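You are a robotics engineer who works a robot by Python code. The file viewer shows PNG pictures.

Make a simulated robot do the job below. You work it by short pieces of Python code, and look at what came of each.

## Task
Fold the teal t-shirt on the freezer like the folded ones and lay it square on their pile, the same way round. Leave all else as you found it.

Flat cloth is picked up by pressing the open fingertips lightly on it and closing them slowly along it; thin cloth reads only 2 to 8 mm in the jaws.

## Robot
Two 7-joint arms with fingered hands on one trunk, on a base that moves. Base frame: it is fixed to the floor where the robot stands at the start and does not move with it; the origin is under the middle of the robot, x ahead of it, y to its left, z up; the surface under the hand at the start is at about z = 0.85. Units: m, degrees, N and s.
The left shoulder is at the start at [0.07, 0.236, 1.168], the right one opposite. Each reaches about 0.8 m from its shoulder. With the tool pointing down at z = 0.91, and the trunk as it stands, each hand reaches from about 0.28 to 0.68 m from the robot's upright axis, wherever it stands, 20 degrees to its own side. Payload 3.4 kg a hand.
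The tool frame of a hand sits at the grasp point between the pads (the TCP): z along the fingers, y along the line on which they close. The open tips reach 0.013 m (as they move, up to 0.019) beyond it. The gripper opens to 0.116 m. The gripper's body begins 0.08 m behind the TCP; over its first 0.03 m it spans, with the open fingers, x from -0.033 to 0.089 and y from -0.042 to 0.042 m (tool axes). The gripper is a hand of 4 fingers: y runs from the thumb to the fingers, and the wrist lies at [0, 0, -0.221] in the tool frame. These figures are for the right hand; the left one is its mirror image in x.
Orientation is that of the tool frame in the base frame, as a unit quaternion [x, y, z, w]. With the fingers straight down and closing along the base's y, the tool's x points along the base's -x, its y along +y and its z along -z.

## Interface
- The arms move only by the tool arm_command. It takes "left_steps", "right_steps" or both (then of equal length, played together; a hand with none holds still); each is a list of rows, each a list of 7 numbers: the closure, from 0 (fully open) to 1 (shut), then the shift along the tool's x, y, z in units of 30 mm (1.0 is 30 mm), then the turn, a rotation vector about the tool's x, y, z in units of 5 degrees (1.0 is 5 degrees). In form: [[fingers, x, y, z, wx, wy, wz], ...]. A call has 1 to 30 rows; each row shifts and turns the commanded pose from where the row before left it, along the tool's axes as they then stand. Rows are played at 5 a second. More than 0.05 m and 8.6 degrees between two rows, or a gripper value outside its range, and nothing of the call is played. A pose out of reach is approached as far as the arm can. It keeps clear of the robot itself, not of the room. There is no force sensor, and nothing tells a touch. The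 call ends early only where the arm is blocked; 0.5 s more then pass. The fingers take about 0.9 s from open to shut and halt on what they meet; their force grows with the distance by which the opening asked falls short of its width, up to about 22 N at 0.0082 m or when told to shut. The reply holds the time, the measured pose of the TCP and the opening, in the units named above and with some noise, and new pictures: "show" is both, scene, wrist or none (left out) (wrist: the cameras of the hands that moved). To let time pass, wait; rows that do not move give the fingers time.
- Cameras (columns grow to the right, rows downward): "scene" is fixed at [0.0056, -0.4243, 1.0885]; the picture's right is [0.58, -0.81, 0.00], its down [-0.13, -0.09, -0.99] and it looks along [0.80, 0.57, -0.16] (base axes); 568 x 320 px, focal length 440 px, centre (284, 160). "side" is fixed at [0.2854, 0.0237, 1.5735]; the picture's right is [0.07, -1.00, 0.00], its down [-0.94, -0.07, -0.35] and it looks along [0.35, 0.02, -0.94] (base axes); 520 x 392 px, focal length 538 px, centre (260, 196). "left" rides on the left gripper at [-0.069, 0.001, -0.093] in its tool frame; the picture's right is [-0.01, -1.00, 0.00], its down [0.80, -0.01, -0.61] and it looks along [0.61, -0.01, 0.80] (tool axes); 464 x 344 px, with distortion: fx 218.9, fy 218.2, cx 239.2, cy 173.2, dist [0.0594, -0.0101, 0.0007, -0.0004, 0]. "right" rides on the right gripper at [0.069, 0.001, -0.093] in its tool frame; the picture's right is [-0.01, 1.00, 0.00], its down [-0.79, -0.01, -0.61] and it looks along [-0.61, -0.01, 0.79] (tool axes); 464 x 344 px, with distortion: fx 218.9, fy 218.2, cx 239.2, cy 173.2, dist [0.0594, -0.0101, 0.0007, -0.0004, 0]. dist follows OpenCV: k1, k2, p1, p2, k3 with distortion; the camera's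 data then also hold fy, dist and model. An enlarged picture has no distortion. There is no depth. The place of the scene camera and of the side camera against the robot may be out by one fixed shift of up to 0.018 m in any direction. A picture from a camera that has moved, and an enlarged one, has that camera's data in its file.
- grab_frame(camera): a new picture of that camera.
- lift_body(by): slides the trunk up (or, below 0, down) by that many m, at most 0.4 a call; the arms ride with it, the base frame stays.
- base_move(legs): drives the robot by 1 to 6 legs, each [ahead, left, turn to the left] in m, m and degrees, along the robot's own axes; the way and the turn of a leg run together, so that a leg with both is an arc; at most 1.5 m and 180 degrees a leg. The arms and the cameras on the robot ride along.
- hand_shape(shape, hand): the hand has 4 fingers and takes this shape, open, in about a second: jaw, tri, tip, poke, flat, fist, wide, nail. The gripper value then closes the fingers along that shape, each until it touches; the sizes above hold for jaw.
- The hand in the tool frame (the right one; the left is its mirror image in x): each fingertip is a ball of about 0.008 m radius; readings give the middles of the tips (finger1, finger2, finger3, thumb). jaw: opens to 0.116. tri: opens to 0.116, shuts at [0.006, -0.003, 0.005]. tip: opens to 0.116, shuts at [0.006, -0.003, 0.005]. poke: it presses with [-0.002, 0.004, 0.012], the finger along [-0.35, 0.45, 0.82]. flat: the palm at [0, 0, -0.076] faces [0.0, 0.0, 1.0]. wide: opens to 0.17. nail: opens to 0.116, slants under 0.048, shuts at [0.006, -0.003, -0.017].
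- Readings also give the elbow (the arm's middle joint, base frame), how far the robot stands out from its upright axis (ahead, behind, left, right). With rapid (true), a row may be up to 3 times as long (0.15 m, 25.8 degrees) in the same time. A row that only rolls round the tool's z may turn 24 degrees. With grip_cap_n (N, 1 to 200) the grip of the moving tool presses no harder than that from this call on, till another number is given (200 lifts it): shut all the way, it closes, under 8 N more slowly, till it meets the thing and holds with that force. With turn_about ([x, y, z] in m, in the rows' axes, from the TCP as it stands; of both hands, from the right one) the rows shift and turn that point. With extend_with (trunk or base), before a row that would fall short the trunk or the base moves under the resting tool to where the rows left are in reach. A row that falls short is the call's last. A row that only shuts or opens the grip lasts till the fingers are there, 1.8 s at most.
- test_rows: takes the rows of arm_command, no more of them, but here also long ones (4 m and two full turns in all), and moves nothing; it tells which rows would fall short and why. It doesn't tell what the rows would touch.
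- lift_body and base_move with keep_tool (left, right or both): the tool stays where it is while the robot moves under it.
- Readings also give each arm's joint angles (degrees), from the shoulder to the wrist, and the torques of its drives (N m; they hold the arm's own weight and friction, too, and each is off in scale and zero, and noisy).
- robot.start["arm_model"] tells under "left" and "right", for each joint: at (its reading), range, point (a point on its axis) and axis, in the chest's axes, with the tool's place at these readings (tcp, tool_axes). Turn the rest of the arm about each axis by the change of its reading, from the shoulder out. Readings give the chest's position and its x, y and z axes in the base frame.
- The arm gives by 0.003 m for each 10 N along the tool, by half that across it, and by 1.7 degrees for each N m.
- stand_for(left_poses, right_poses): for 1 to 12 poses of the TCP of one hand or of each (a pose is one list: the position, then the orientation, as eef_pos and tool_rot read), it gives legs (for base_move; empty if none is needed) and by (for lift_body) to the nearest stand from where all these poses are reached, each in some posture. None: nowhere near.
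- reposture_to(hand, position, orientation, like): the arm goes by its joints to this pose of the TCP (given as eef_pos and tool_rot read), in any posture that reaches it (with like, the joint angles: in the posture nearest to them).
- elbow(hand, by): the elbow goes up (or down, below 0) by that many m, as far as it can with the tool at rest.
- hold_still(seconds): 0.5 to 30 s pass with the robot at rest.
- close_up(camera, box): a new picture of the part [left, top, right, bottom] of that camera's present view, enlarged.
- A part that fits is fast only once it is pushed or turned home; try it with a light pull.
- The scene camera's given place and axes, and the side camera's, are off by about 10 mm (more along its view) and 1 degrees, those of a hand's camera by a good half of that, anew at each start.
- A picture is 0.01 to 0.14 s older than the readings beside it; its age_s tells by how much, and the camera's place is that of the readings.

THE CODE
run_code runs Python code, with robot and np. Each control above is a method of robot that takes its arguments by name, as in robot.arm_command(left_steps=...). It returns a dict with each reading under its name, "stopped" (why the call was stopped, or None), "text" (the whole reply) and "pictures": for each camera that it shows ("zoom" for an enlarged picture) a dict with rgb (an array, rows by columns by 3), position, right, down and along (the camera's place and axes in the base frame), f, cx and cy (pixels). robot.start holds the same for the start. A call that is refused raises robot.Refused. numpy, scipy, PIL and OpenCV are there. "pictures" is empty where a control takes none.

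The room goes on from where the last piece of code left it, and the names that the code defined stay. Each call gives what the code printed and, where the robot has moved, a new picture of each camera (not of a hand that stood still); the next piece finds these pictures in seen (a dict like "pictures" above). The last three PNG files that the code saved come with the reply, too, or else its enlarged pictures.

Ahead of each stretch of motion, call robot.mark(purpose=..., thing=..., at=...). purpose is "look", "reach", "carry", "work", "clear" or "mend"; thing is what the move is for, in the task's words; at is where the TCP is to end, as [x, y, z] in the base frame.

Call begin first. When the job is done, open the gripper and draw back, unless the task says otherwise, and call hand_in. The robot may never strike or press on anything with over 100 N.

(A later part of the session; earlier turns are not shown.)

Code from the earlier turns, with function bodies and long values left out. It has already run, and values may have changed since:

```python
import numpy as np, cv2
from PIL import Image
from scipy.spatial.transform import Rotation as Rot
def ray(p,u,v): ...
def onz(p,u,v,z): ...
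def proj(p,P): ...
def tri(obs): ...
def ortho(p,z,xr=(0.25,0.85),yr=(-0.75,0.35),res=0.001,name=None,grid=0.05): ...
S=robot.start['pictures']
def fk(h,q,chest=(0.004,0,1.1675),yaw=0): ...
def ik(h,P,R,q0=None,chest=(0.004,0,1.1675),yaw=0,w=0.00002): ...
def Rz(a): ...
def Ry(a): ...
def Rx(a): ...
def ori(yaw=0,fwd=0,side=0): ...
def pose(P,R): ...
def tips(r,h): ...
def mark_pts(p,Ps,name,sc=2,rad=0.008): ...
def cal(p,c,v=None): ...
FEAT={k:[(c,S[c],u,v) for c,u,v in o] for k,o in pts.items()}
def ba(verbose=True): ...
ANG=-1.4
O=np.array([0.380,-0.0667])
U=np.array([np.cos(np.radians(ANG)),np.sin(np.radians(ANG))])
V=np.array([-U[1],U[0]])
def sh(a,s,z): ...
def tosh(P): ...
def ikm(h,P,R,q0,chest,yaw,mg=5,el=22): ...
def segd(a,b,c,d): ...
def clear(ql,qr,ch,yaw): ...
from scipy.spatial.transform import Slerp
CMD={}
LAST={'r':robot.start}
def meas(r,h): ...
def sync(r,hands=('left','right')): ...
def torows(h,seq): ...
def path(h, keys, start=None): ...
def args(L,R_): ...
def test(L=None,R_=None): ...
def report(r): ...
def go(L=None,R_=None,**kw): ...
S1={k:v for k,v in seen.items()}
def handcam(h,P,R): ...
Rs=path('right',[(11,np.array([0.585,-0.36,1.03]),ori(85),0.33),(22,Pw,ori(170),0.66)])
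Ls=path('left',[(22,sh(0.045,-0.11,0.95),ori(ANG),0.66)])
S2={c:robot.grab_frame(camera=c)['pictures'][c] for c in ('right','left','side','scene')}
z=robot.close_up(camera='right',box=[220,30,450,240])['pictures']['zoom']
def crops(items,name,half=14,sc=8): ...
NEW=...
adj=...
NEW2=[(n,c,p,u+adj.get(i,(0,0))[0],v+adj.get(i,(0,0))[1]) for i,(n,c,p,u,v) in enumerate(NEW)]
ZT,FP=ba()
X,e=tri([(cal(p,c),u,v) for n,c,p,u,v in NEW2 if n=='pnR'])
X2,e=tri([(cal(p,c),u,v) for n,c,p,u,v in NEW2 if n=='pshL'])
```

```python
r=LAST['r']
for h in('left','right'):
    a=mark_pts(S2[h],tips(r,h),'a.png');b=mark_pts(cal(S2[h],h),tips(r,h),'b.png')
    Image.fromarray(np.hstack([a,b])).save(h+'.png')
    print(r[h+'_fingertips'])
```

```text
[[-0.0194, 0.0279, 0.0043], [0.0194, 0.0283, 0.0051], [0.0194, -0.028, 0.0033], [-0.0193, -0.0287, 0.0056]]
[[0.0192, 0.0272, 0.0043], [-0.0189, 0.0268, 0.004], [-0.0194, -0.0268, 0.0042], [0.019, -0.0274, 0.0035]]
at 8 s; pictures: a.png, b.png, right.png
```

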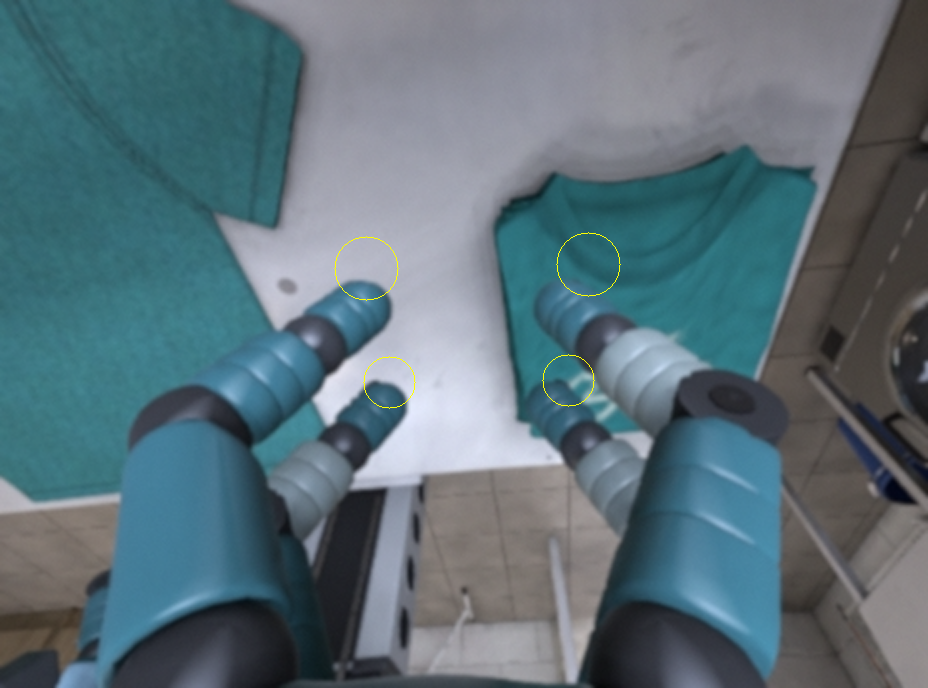

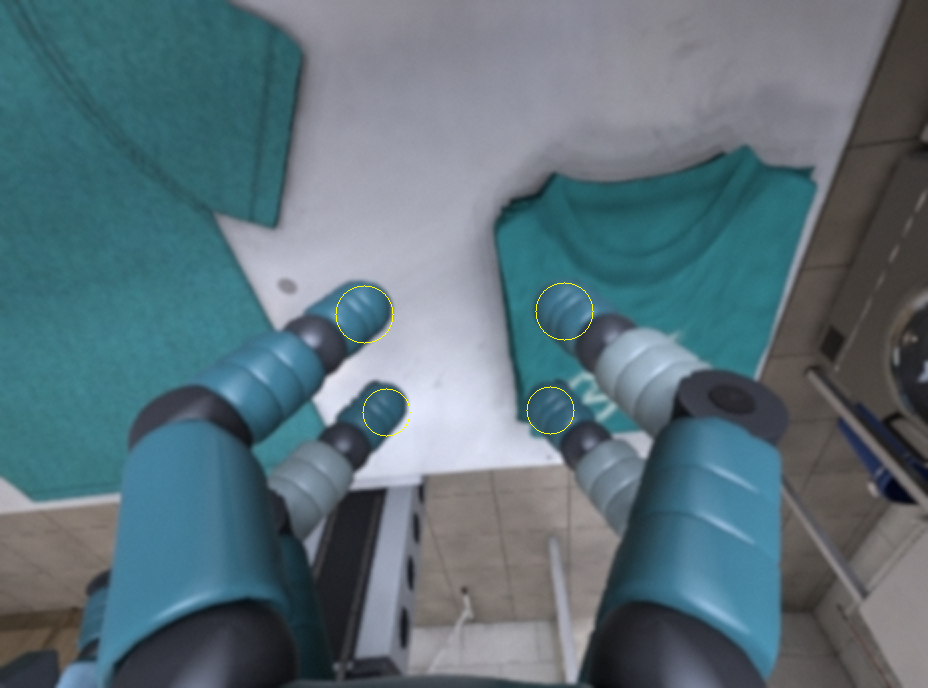

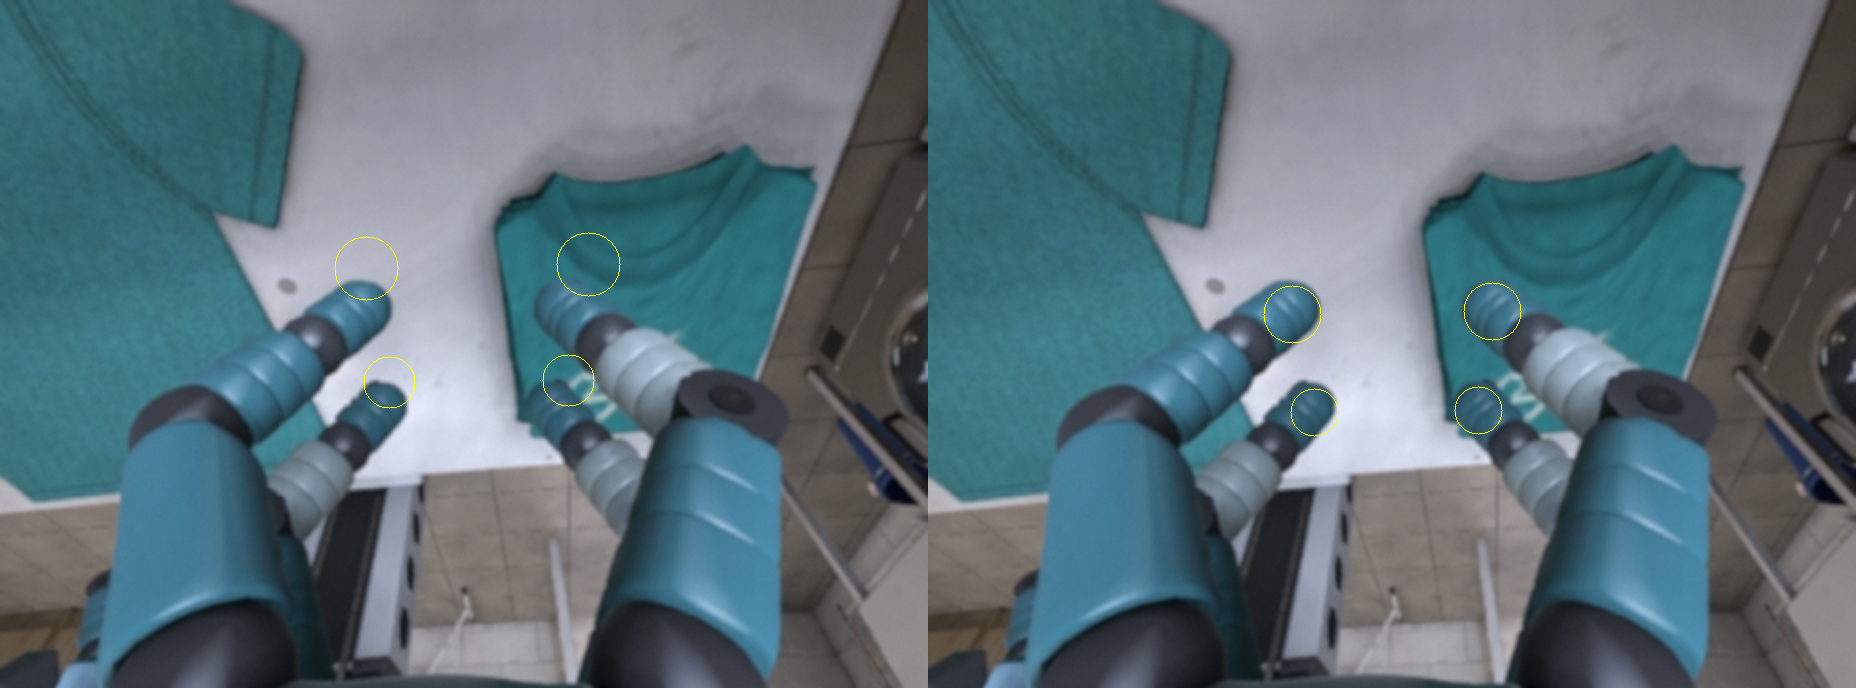

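```python
nR=np.array([0.54,0.842]);MR=np.array([0.296,-0.2345]);gR=MR+nR*0.0195
PgR=sh(gR[0],gR[1],0.8615);RgR=ori(180-32.7+ANG)
PgL=sh(0.031,-0.1465,0.8615);RgL=ori(ANG)
up=np.array([0,0,1.])
Rs=path('right',[(7,PgR+up*0.04,RgR,0.66),(10,PgR+up*0.006,RgR,0.66),(12,PgR,RgR,0.66)])
Ls=path('left',[(7,PgL+up*0.03,RgL,0.66),(10,PgL+up*0.006,RgL,0.66),(12,PgL,RgL,0.66)])
t=robot.test_rows(**args(Ls,Rs))['text'];print(t)
if 'every row' in t:
    robot.mark(purpose='reach',thing='right sleeve and hem corner of the teal t-shirt',at=[float(x) for x in PgR])
    r=go(Ls,Rs)
    for h in('left','right'):print(tips(r,h).round(4),r[h+'_joint torques'])
    robot.close_up(camera='scene',box=[300,200,540,320])
```

```text
every row is in reach
left fingertips at the last pose, as now bent (base frame): [[0.427, -0.186, 0.857], [0.389, -0.185, 0.857], [0.388, -0.241, 0.858], [0.426, -0.242, 0.857]]
right fingertips at the last pose, as now bent (base frame): [[0.681, -0.325, 0.858], [0.649, -0.304, 0.857], [0.679, -0.259, 0.858], [0.711, -0.28, 0.858]]
t 10.5 stopped None
left [ 0.4068 -0.214   0.8647] err mm [-0.6 -0.1  3.2] deg [ 0.6 -0.2 -0.1] w 0.0406 q [77.1, -11.7, -93.4, 79.5, -102.6, 87.6, 0.5]
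right [ 0.68   -0.2913  0.8647] err mm [-1.1  0.9  3.2] deg [ 0.1 -0.4  0. ] w 0.0385 q [76.4, 23.7, -77.7, 47.5, -103.8, 85.9, -33.1]
[[ 0.4256 -0.186   0.861 ]
 [ 0.3885 -0.187   0.8622]
 [ 0.3867 -0.2415  0.861 ]
 [ 0.4254 -0.2431  0.8589]] [6.21, -3.17, 5.07, 0.93, 0.33, -0.61, 0.05]
[[ 0.6807 -0.3246  0.8603]
 [ 0.6494 -0.3029  0.8605]
 [ 0.679  -0.2582  0.8606]
 [ 0.7109 -0.2791  0.8599]] [10.16, -0.52, 3.71, 0.7, 0.21, -0.07, 0.14]
at 11 s; pictures: scene, right, left, side, 039_zoom.png
```

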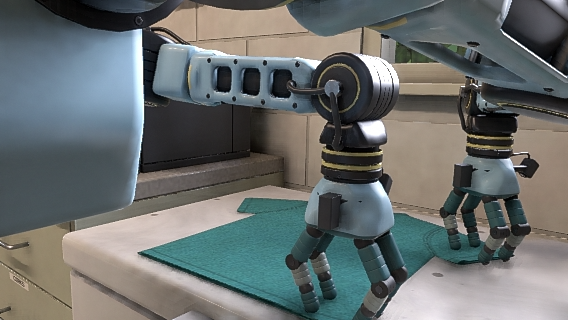

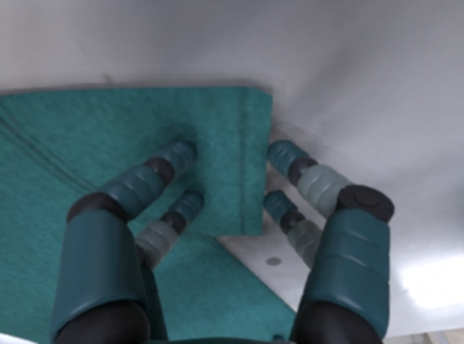

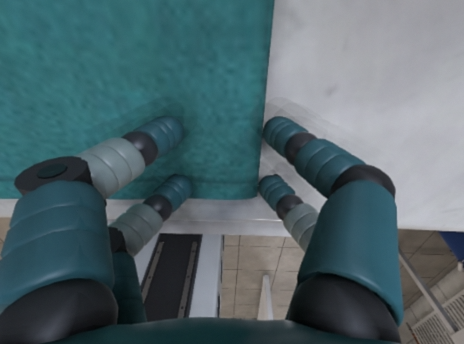

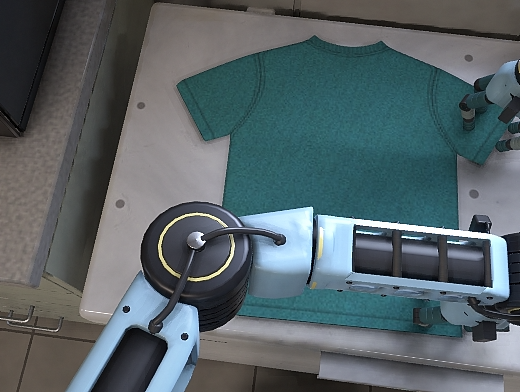

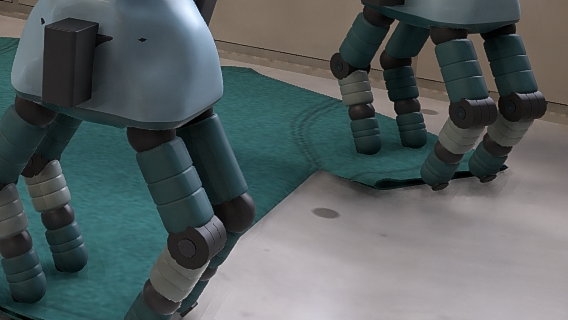

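```python
z=robot.close_up(camera='scene',box=[435,225,525,276])['pictures']['zoom'];mark_pts(cal(z,'scene'),tips(r,'right'),'a.png')
z=robot.close_up(camera='right',box=[150,80,340,240])['pictures']['zoom'];mark_pts(cal(z,'right'),tips(r,'right'),'b.png')
z=robot.close_up(camera='left',box=[140,90,330,230])['pictures']['zoom'];mark_pts(cal(z,'left'),tips(r,'left'),'c.png');
```

```text
at 11 s; pictures: a.png, b.png, c.png
```

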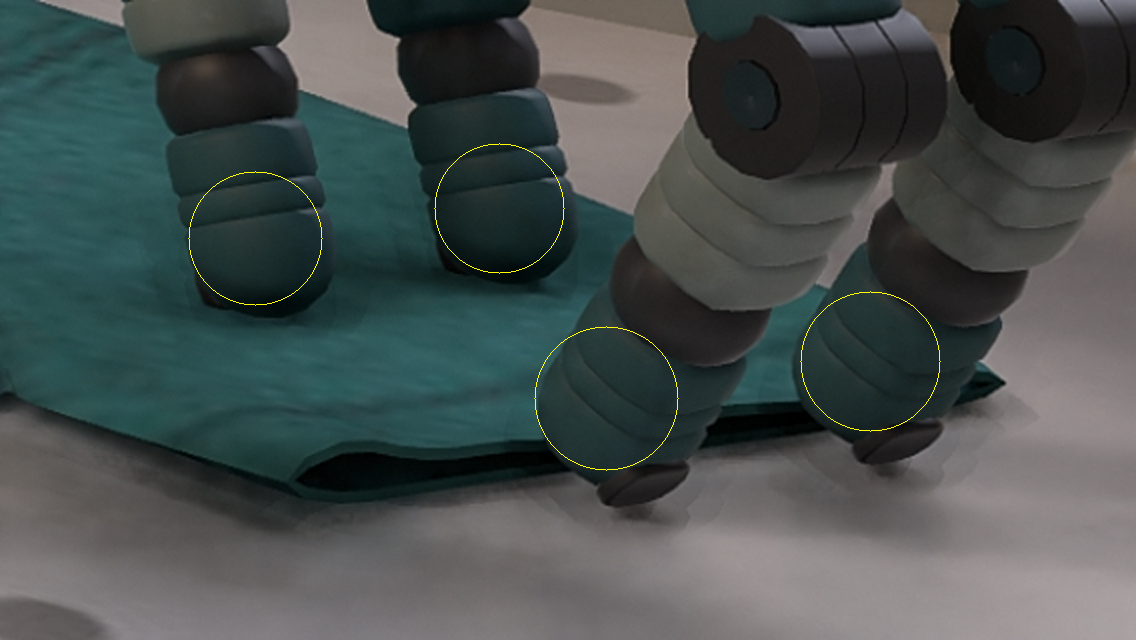

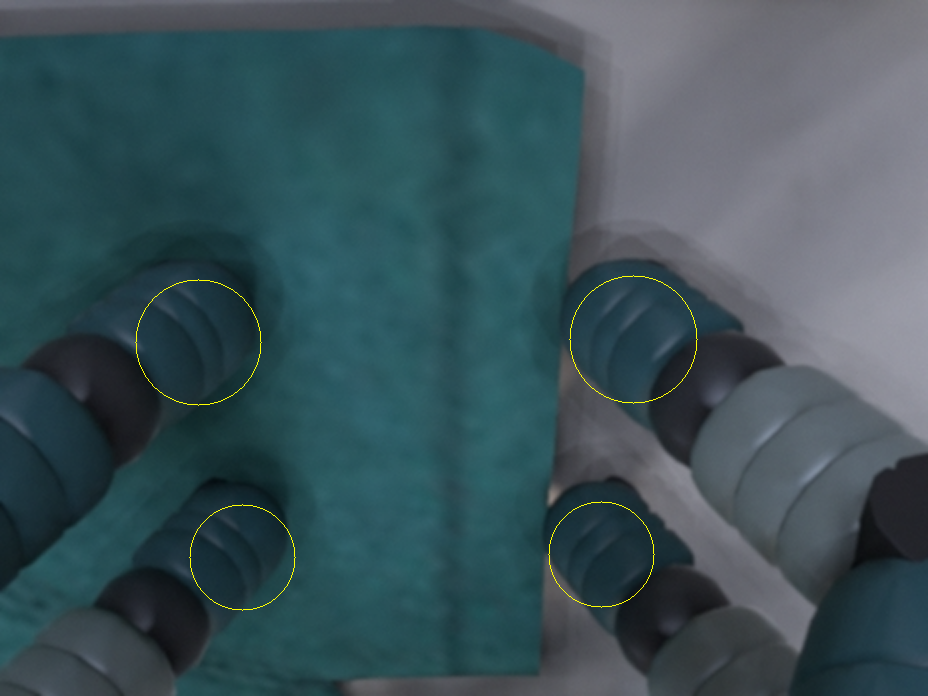

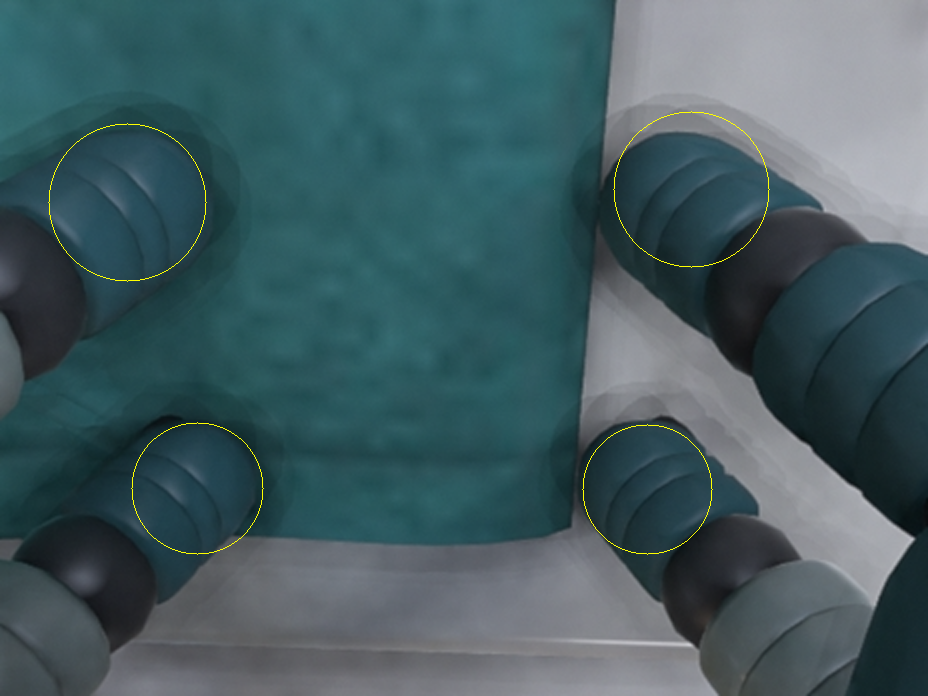

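```python
g2=gR+nR*0.016
PcR=sh(g2[0],g2[1],0.8627);PcL=sh(0.031,-0.1465+0.016,0.8627)
def lin(h,P,R,c,n,start=None):
    s=CMD[h] if start is None else start
    fr=Slerp([0,1],Rot.from_matrix([s[1],R]))
    return [(s[0]+(P-s[0])*i/n,fr(i/n).as_matrix(),s[2]+(c-s[2])*i/n) for i in range(1,n+1)]
Rs=lin('right',PcR,RgR,0.96,7)+[(PcR,RgR,1.0)]*2
Ls=lin('left',PcL,RgL,0.96,7)+[(PcL,RgL,1.0)]*2
robot.mark(purpose='work',thing='pinch the right cuff and hem corner of the teal t-shirt',at=[float(x) for x in PcR])
r=go(Ls,Rs)
for h in('left','right'):print(r[h+'_fingertips'])
def zoom(c,box,name,sc=2):
    z=robot.close_up(camera=c,box=box)['pictures']['zoom'];im=z['rgb']
    Image.fromarray(im).resize((im.shape[1]*sc,im.shape[0]*sc),Image.LANCZOS).save(name);return z
zoom('scene',[415,215,525,280],'a.png');zoom('right',[130,70,340,240],'b.png');zoom('left',[130,70,340,240],'c.png');
```

```text
t 13.0 stopped None
left [ 0.4073 -0.1993  0.8646] err mm [-0.5 -1.4  1.9] deg [ 0.2 -0.1 -0.1] w 0.0139 q [77.4, -8.1, -93.4, 84.0, -102.6, 87.3, 1.3]
right [ 0.69  -0.278  0.863] err mm [-0.1  0.9  0.3] deg [ 0.   0.  -0.1] w 0.012 q [77.4, 18.3, -78.0, 39.8, -103.9, 85.6, -35.3]
[[-0.0191, 0.007, 0.0007], [0.0189, 0.0085, 0.0023], [0.019, -0.0076, 0.0026], [-0.0195, -0.0107, 0.0022]]
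[[0.0187, 0.0061, 0.0003], [-0.0197, 0.0071, 0.0016], [-0.0198, -0.0065, 0.0026], [0.0187, -0.0089, 0.0021]]
at 13 s; pictures: scene, right, left, side, a.png, b.png, c.png
```

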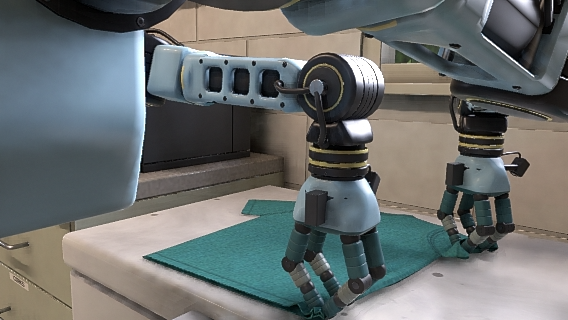

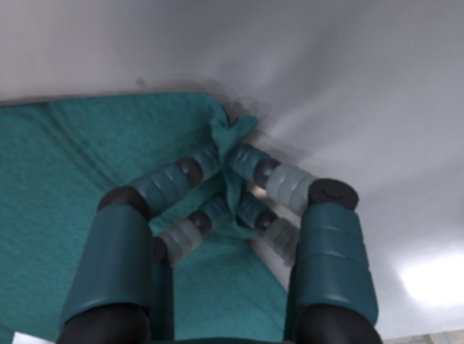

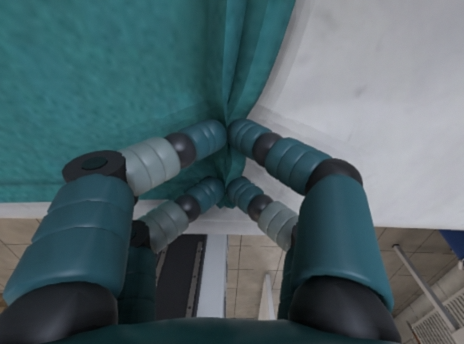

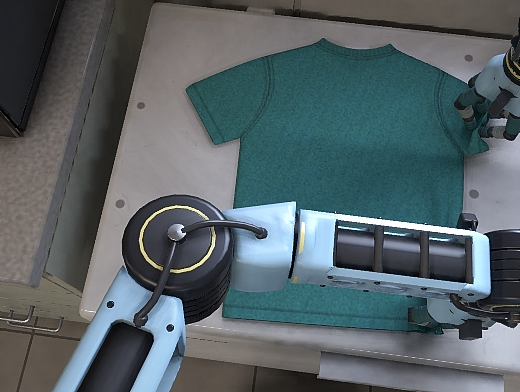

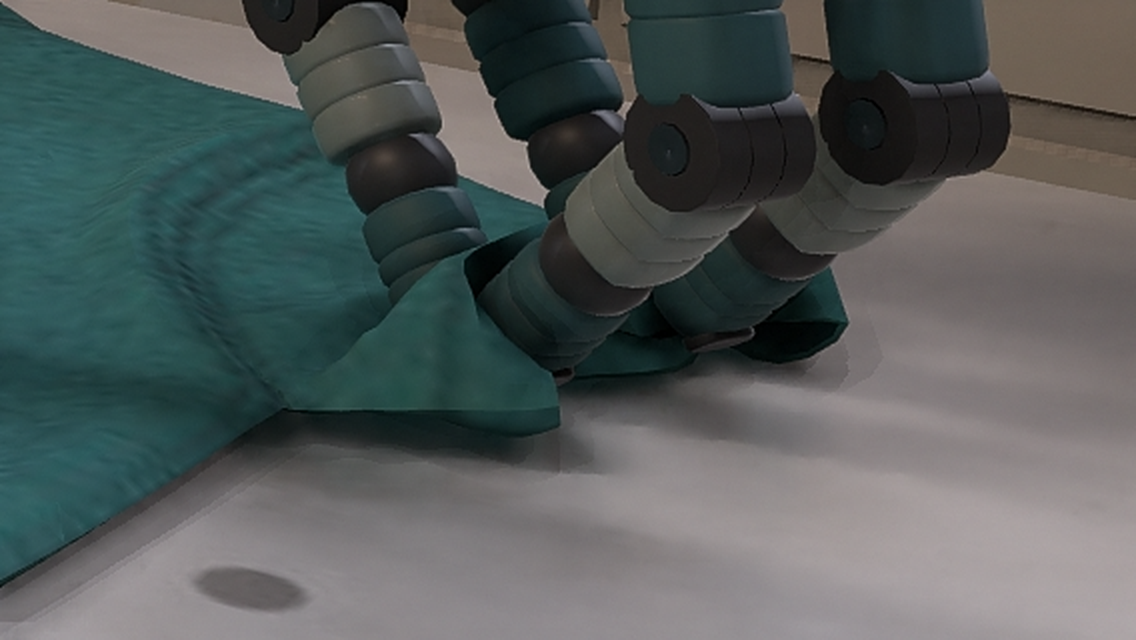

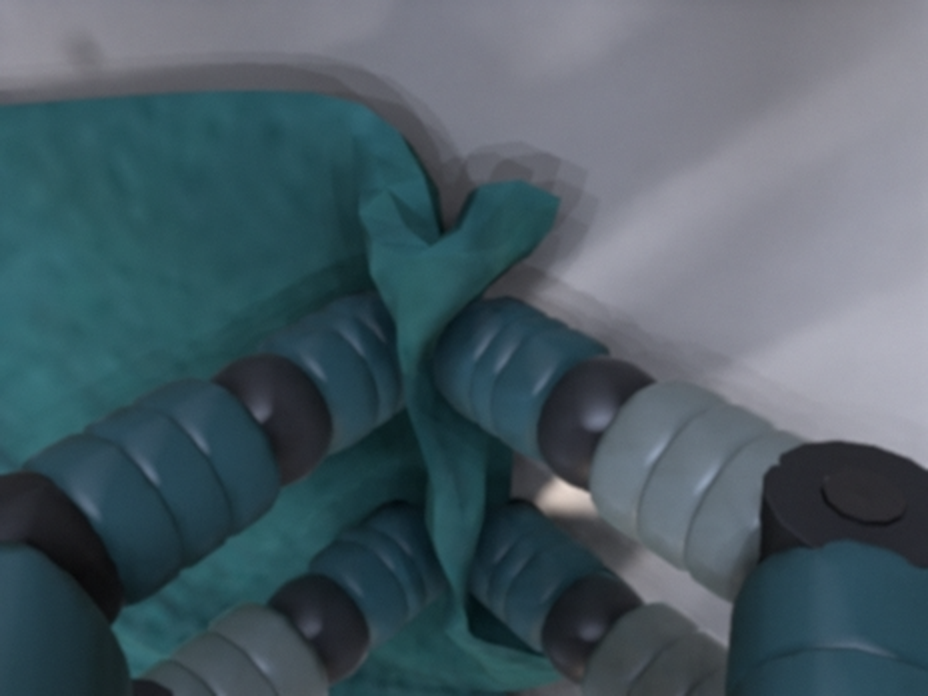

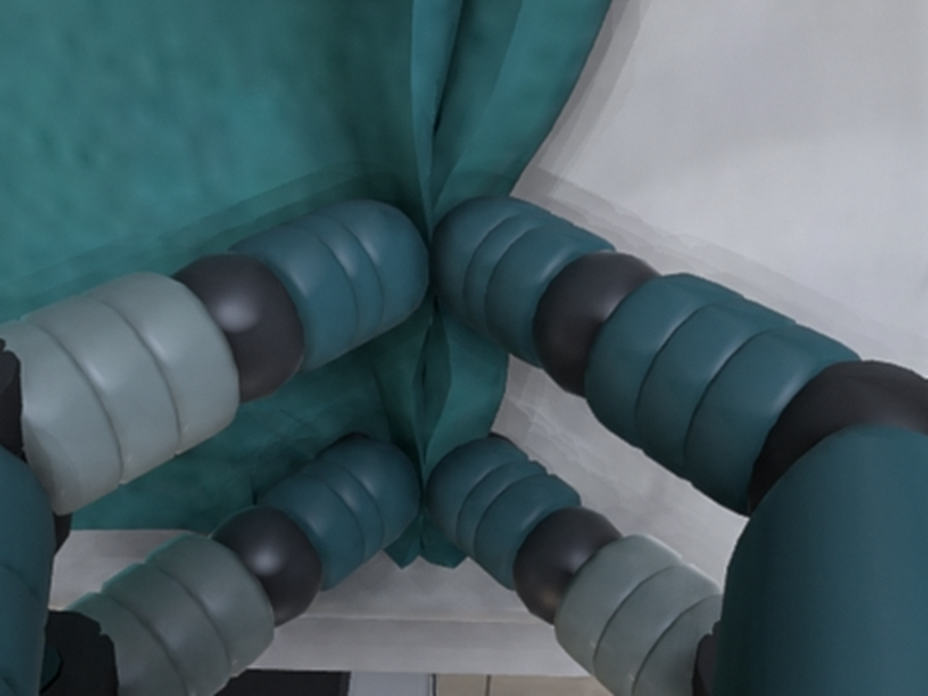

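```python
def shortho(p,z,name,ar=(-0.04,0.48),sr=(-0.29,0.29),res=0.0006,grid=0.05,lines=()):
    As=np.arange(ar[1],ar[0],-res);Ss=np.arange(sr[1],sr[0],-res)
    Sg,Ag=np.meshgrid(Ss,As);P=np.concatenate([O+Ag[...,None]*U+Sg[...,None]*V,np.full(Ag.shape+(1,),z)],-1)
    uv=np.nan_to_num(proj(p,P),nan=-10).astype(np.float32)-0.5
    im=np.ascontiguousarray(cv2.remap(p['rgb'],uv[...,0],uv[...,1],cv2.INTER_CUBIC));ov=im.copy()
    for a in np.arange(np.ceil(ar[0]/grid)*grid,ar[1],grid):
        k=int(round((ar[1]-a)/res));cv2.line(ov,(0,k),(im.shape[1],k),(255,255,0),1)
        for x in(im,ov):cv2.putText(x,'%.2f'%a,(2,k-2),0,0.4,(255,0,0),1)
    for s in np.arange(np.ceil(sr[0]/grid)*grid,sr[1],grid):
        k=int(round((sr[1]-s)/res));cv2.line(ov,(k,0),(k,im.shape[0]),(255,255,0),1)
        for x in(im,ov):cv2.putText(x,'%.2f'%s,(k+2,12),0,0.4,(255,0,0),1)
    for s in lines:
        k=int(round((sr[1]-s)/res));cv2.line(ov,(k,0),(k,im.shape[0]),(255,0,255),2)
    im=cv2.addWeighted(im,0.75,ov,0.25,0);Image.fromarray(im).save(name);return im
def grab(c): return cal(robot.grab_frame(camera=c)['pictures'][c],c)
p=grab('side')
it=[('hemL',p,223,317),('pitL',p,239,137.5),('cuffLtop',p,186,89),('neckL',p,323,38),('neckR',p,390,43.5),('cuffLlow',p,214,145)]
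crops(it,'a.png')
REF={'hemL':(0,0.166),'pitL':(0.262,0.1674),'cuffLtop':(0.3366,0.26),'neckL':(0.4497,0.0533),'neckR':(0.4497,-0.0533),'cuffLlow':(0.2465,0.2033),'hemR':(0,-0.166),'pitR':(0.262,-0.1674),'cuffRtop':(0.3366,-0.26),'cuffRlow':(0.2465,-0.2033)}
def refit(it,z=0.8514):
    global O,U,V,ANG
    A=np.array([REF[n] for n,*_ in it]);B=np.array([onz(p,u,v,z)[:2] for n,p,u,v in it])
    a=A-A.mean(0);b=B-B.mean(0);th=np.arctan2((a[:,0]*b[:,1]-a[:,1]*b[:,0]).sum(),(a*b).sum())
    ANG=np.degrees(th);U=np.array([np.cos(th),np.sin(th)]);V=np.array([-U[1],U[0]]);O=B.mean(0)-A.mean(0)[0]*U-A.mean(0)[1]*V
    print('O',O.round(4),'ANG',round(ANG,2),'res mm',((B-(O+A[:,:1]*U+A[:,1:]*V))*1000).round(1).tolist())
refit(it);shortho(p,0.852,'b.png',lines=(-0.09,0.09))
for h in('left','right'):print(h,tosh(CMD[h][0]))
```

```text
O [ 0.376  -0.0838] ANG -1.02 res mm [[-0.5, -2.0], [0.4, 1.9], [1.0, -1.2], [-0.1, -0.0], [-1.2, -0.2], [0.4, 1.5]]
left [ 0.03379776 -0.11352043]
right [ 0.31747187 -0.18950549]
at 13 s; pictures: a.png, b.png
```

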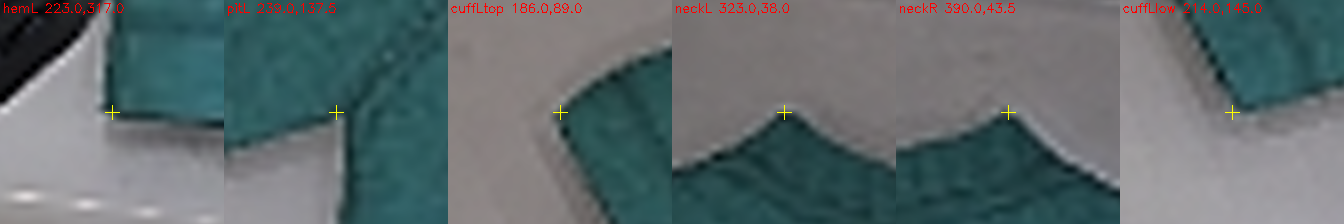

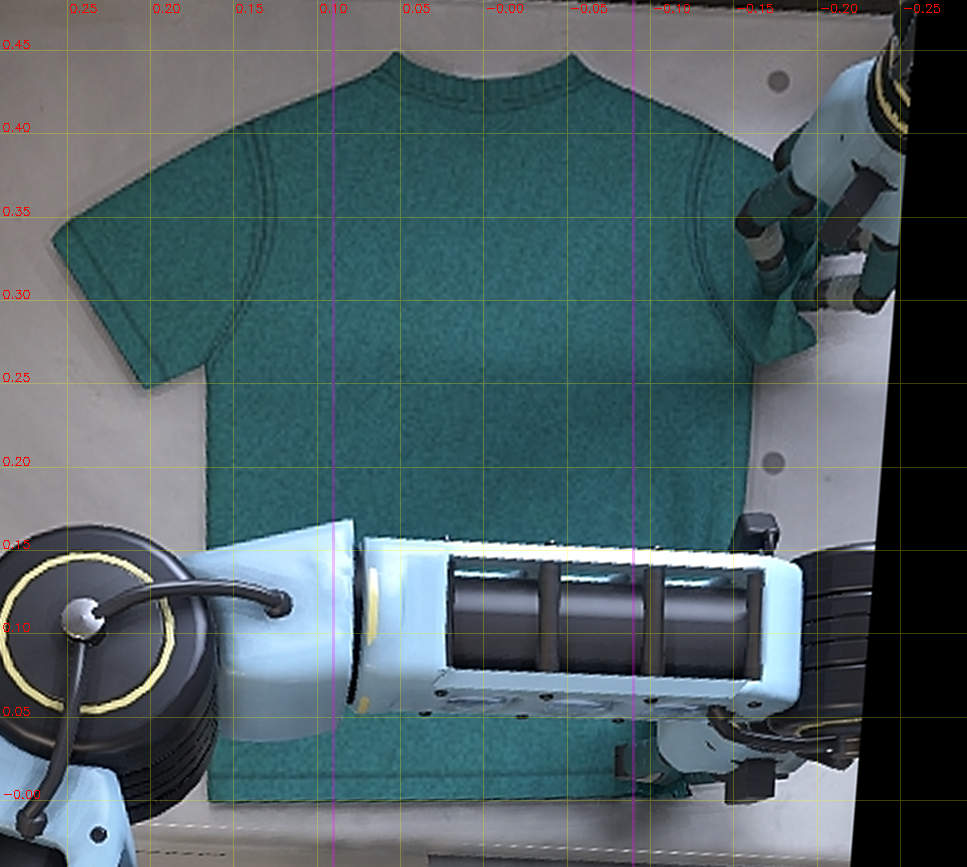

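```python
Rs=path('right',[(3,sh(0.315,-0.172,0.895),ori(152,3,-2),1),(6,sh(0.313,-0.135,0.928),ori(165,10,-5),1),(9,sh(0.312,-0.085,0.945),ori(179,17,-8),1)])
Ls=path('left',[(3,sh(0.034,-0.109,0.877),ori(ANG,0,-6),1),(6,sh(0.034,-0.099,0.887),ori(ANG,0,-14),1),(9,sh(0.034,-0.085,0.892),ori(ANG,0,-22),1)])
s_r=Rs[-1];s_l=Ls[-1]
Rs2=path('right',[(4,sh(0.312,-0.03,0.925),ori(195,27,-14),1),(8,sh(0.312,0.008,0.882),ori(208,35,-20),1)],s_r)
Ls2=path('left',[(4,sh(0.034,-0.069,0.886),ori(ANG,0,-35),1),(8,sh(0.034,-0.056,0.874),ori(ANG,0,-45),1)],s_l)
test(Ls+Ls2,Rs+Rs2)
```

```text
left_steps 17 max step 5.4 mm 3.3 deg
right_steps 17 max step 18.6 mm 5.5 deg
every row is in reach
left fingertips at the last pose, as now bent (base frame): [[0.428, -0.137, 0.87], [0.39, -0.135, 0.867], [0.39, -0.147, 0.878], [0.428, -0.149, 0.88]]
right fingertips at the last pose, as now bent (base frame): [[0.703, -0.074, 0.892], [0.677, -0.099, 0.879], [0.671, -0.088, 0.871], [0.698, -0.063, 0.882]]
at 13 s; pictures: scene, side
```

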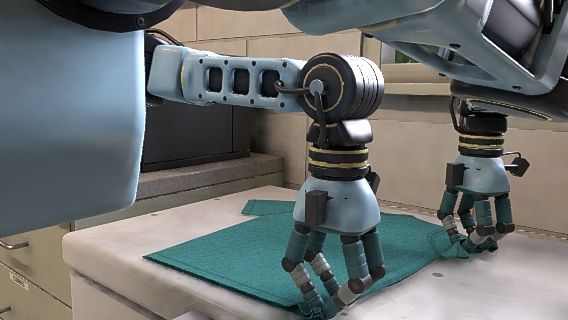

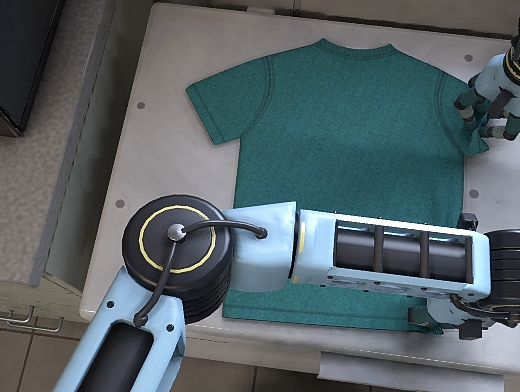

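```python
robot.mark(purpose='work',thing='fold the right side of the teal t-shirt in',at=[float(x) for x in Rs2[-1][0]])
r=go(Ls,Rs)
zoom('scene',[260,170,500,320],'a.png');zoom('right',[100,40,380,260],'b.png');zoom('left',[100,40,380,260],'c.png');
```

```text
t 15.4 stopped None
left [ 0.407  -0.168   0.8921] err mm [-1.5  1.4  0.1] deg [0.1 0.  0.2] w 0.0127 q [72.9, 15.8, -87.5, 109.3, -107.7, 71.4, 1.9]
right [ 0.6859 -0.1761  0.9447] err mm [-0.6 -1.7 -0.3] deg [ 0.1  0.3 -0.1] w 0.0119 q [85.2, 18.5, -84.3, 68.3, -113.8, 87.0, -40.5]
at 16 s; pictures: scene, right, left, side, a.png, b.png, c.png
```

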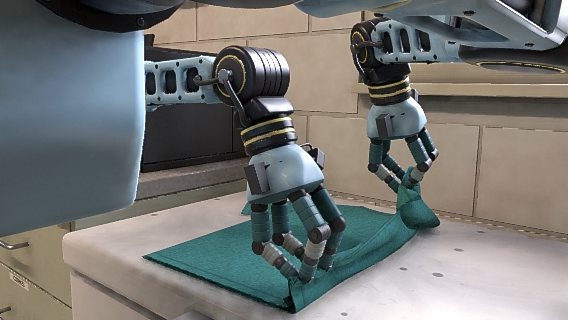

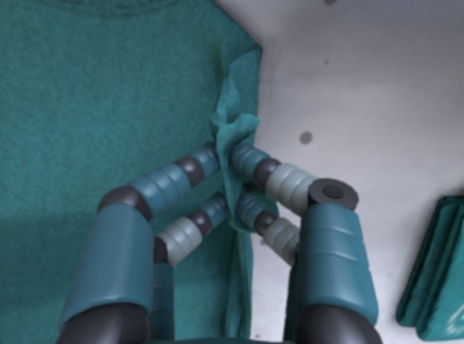

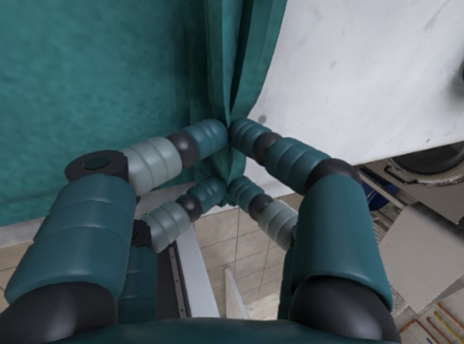

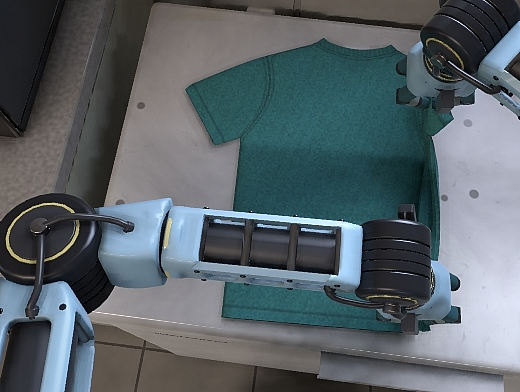

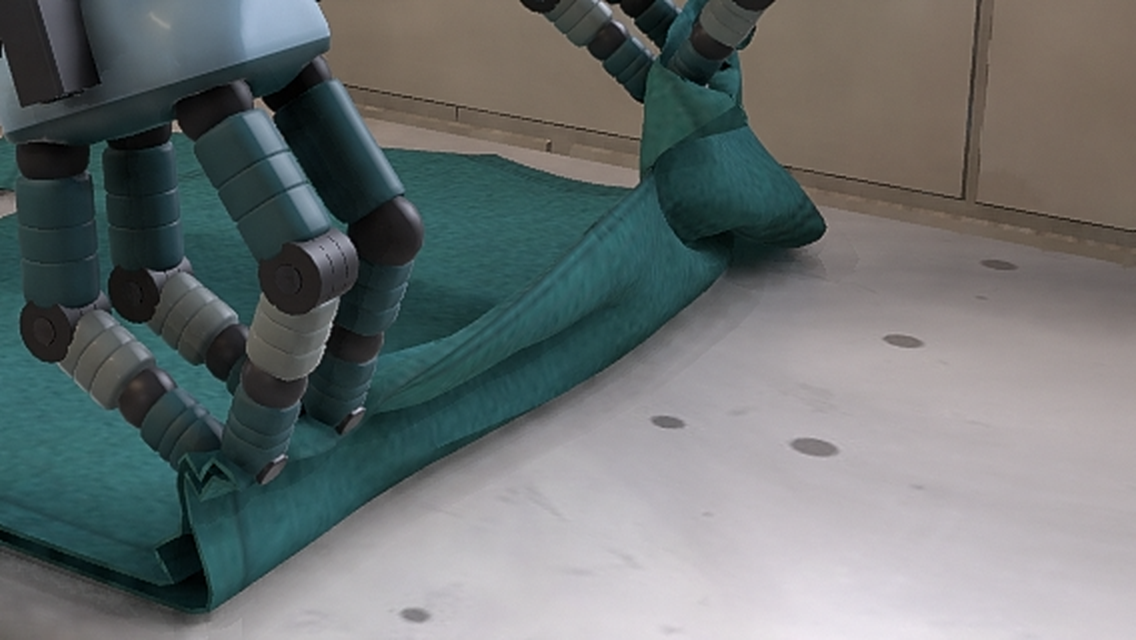

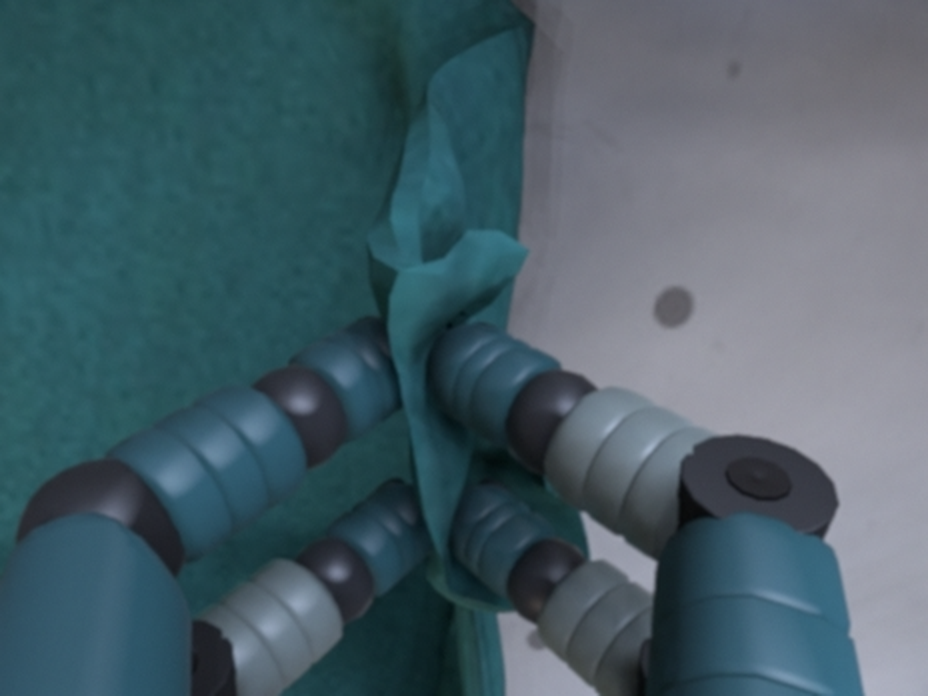

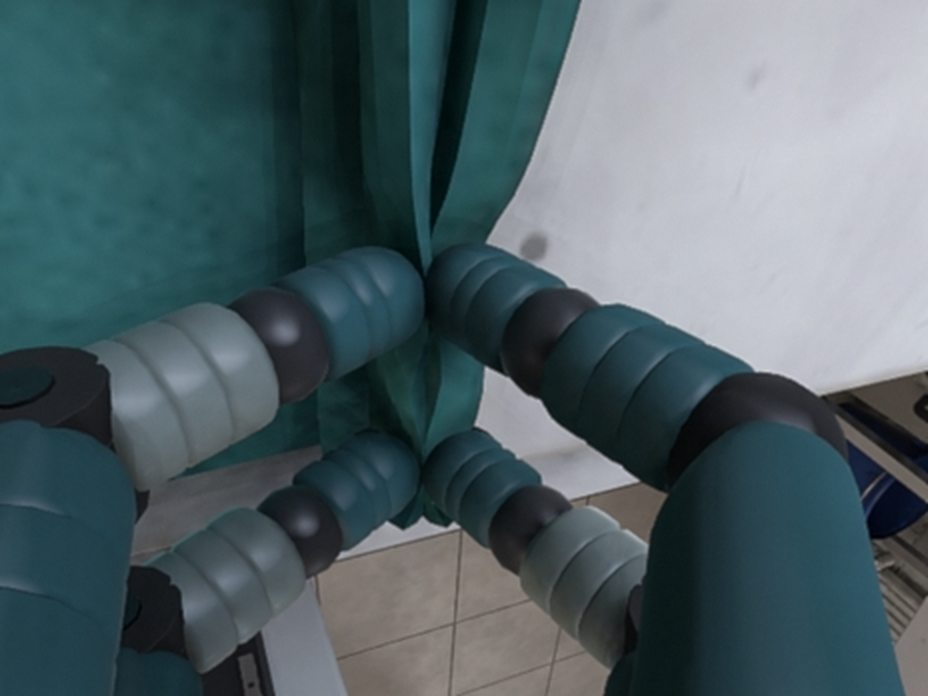

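```python
zoom('scene',[265,255,355,320],'d.png')
r=go(Ls2,Rs2)
zoom('scene',[220,190,460,320],'a.png');
p=grab('right');shortho(p,0.856,'b.png',lines=(-0.09,0.09),sr=(-0.2,0.2))
zoom('scene',[235,255,325,320],'c.png');
```

```text
t 18.7 stopped None
left [ 0.4092 -0.1391  0.8753] err mm [0.2 1.3 1.3] deg [ 0.1 -0.1  0.3] w 0.012 q [59.2, 36.5, -85.5, 118.9, -110.4, 45.2, -12.7]
right [ 0.6901 -0.0792  0.8829] err mm [2.  2.2 0.9] deg [-0.  -0.   0.3] w 0.0118 q [82.7, -0.6, -101.9, 61.9, -131.7, 78.8, -52.0]
at 19 s; pictures: scene, right, left, side, a.png, b.png, c.png
```

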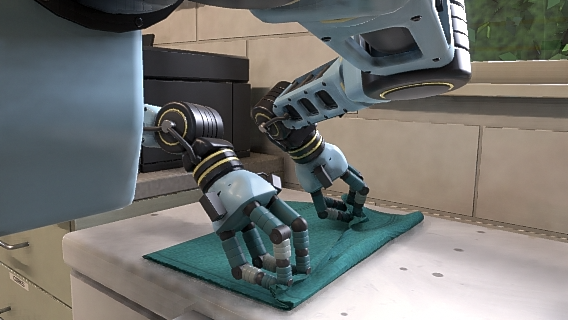

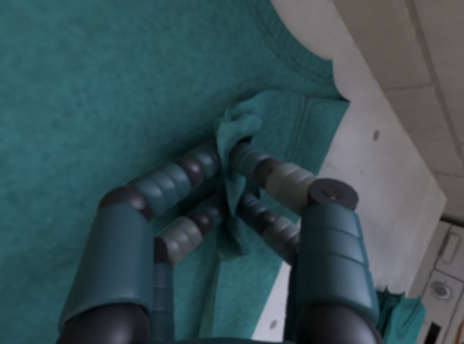

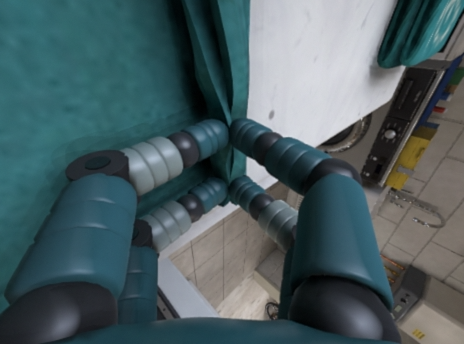

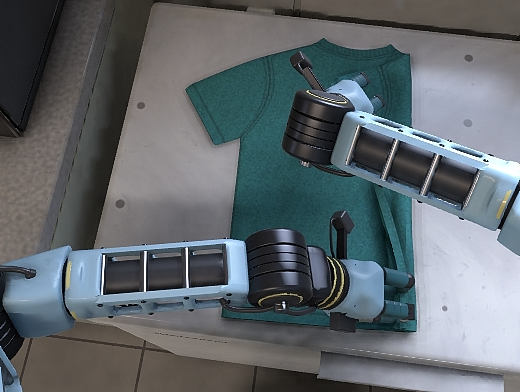

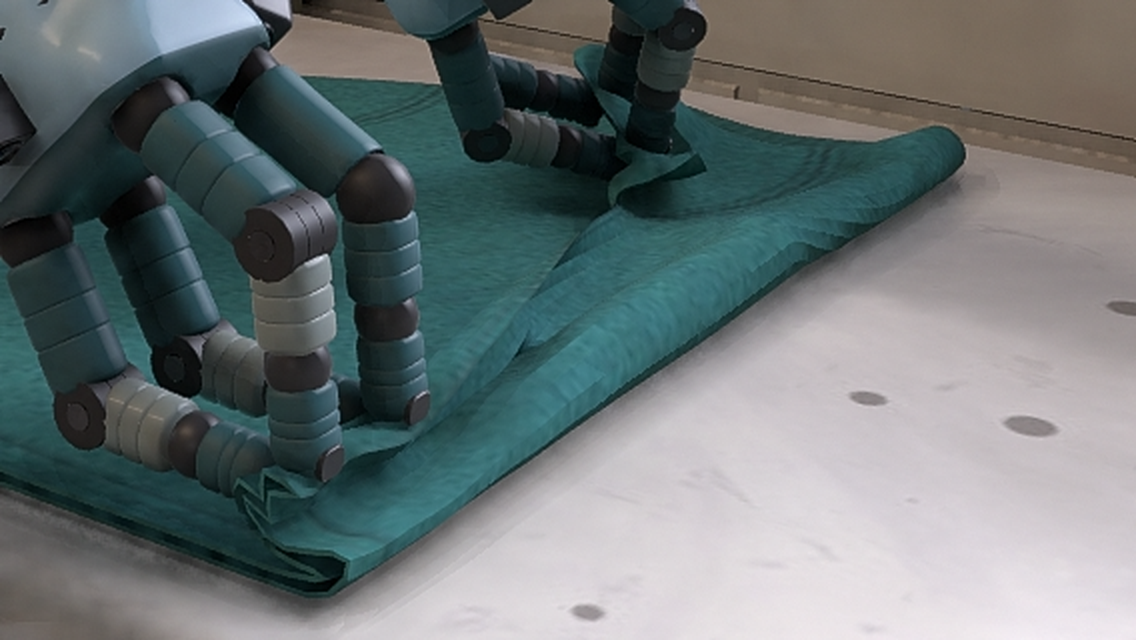

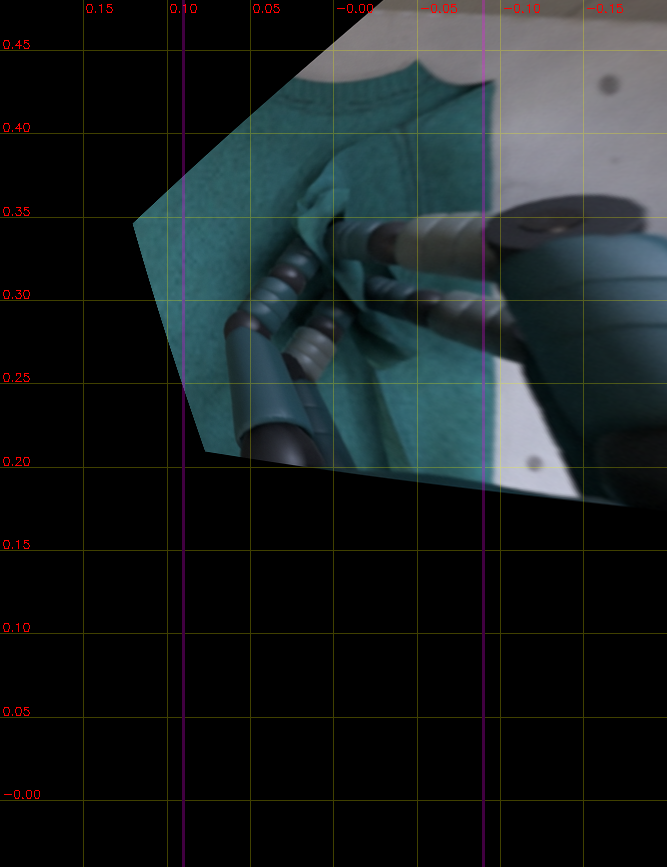

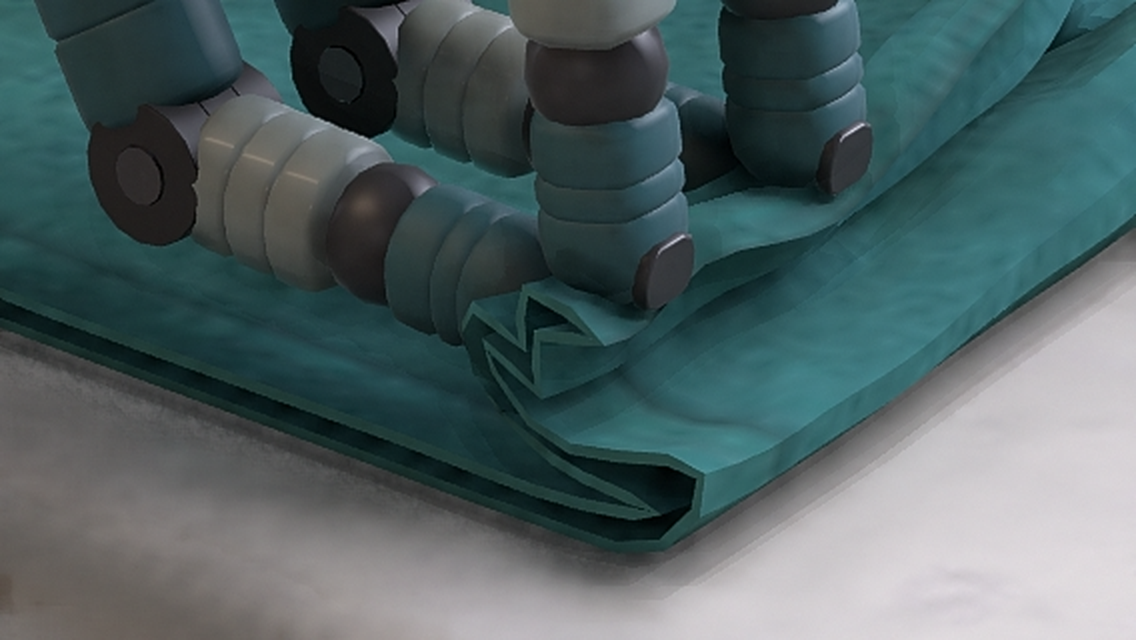

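```python
p=cal(robot.close_up(camera='side',box=[150,20,520,360])['pictures']['zoom'],'side');shortho(p,0.854,'a.png',lines=(-0.09,0.09),sr=(-0.2,0.28));
```

```text
at 19 s; pictures: a.png
```

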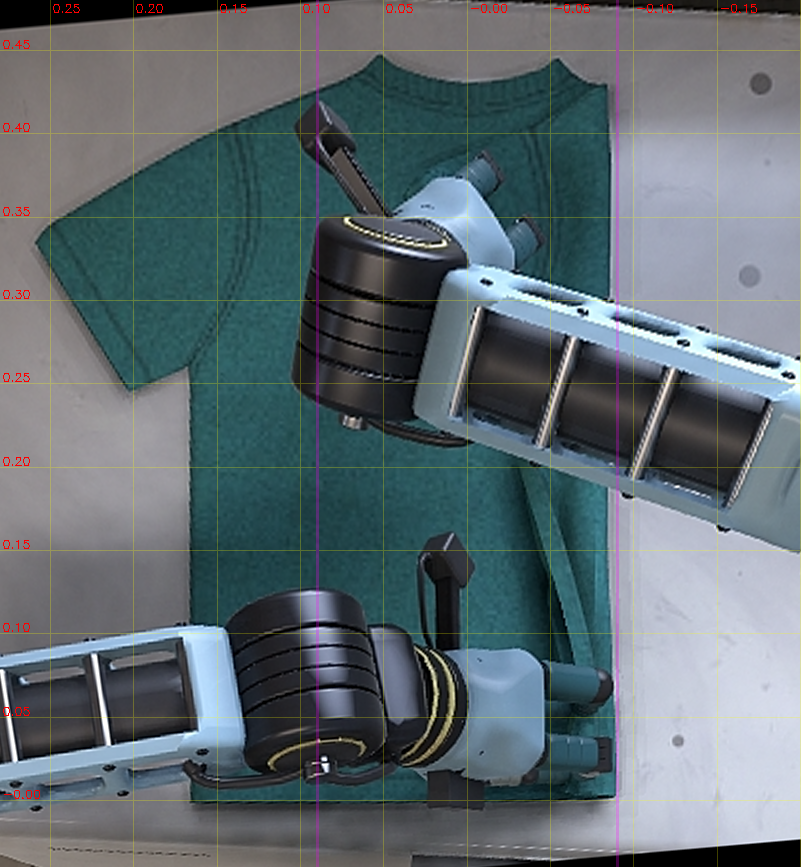

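```python
PL,RL,_=CMD['left'];PR,RR,_=CMD['right']
def upside(R):
    y=R[:,1];return y if y[2]>0 else -y
Ls=lin('left',PL+upside(RL)*0.007+np.array([0,0.004,0.004]),RL,0.78,4)
Rs=lin('right',PR+np.array([0,0.003,0.003]),RR,0.78,4)
robot.mark(purpose='clear',thing='right flap of the teal t-shirt',at=[float(x) for x in Rs[-1][0]])
r=go(Ls,Rs)
zoom('scene',[220,190,460,320],'a.png');zoom('right',[100,40,380,260],'b.png');zoom('left',[100,20,380,240],'c.png');
```

```text
t 20.6 stopped None
left [ 0.4082 -0.1413  0.8833] err mm [-0.7  0.1  0.4] deg [ 0.1 -0.2  0.4] w 0.0258 q [59.9, 36.2, -84.9, 119.6, -110.1, 46.1, -11.8]
right [ 0.6865 -0.0775  0.8851] err mm [-1.6  0.9  0.1] deg [-0.  -0.   0.3] w 0.0264 q [83.0, -0.2, -101.9, 63.0, -131.6, 79.3, -51.6]
at 21 s; pictures: scene, right, left, side, a.png, b.png, c.png
```

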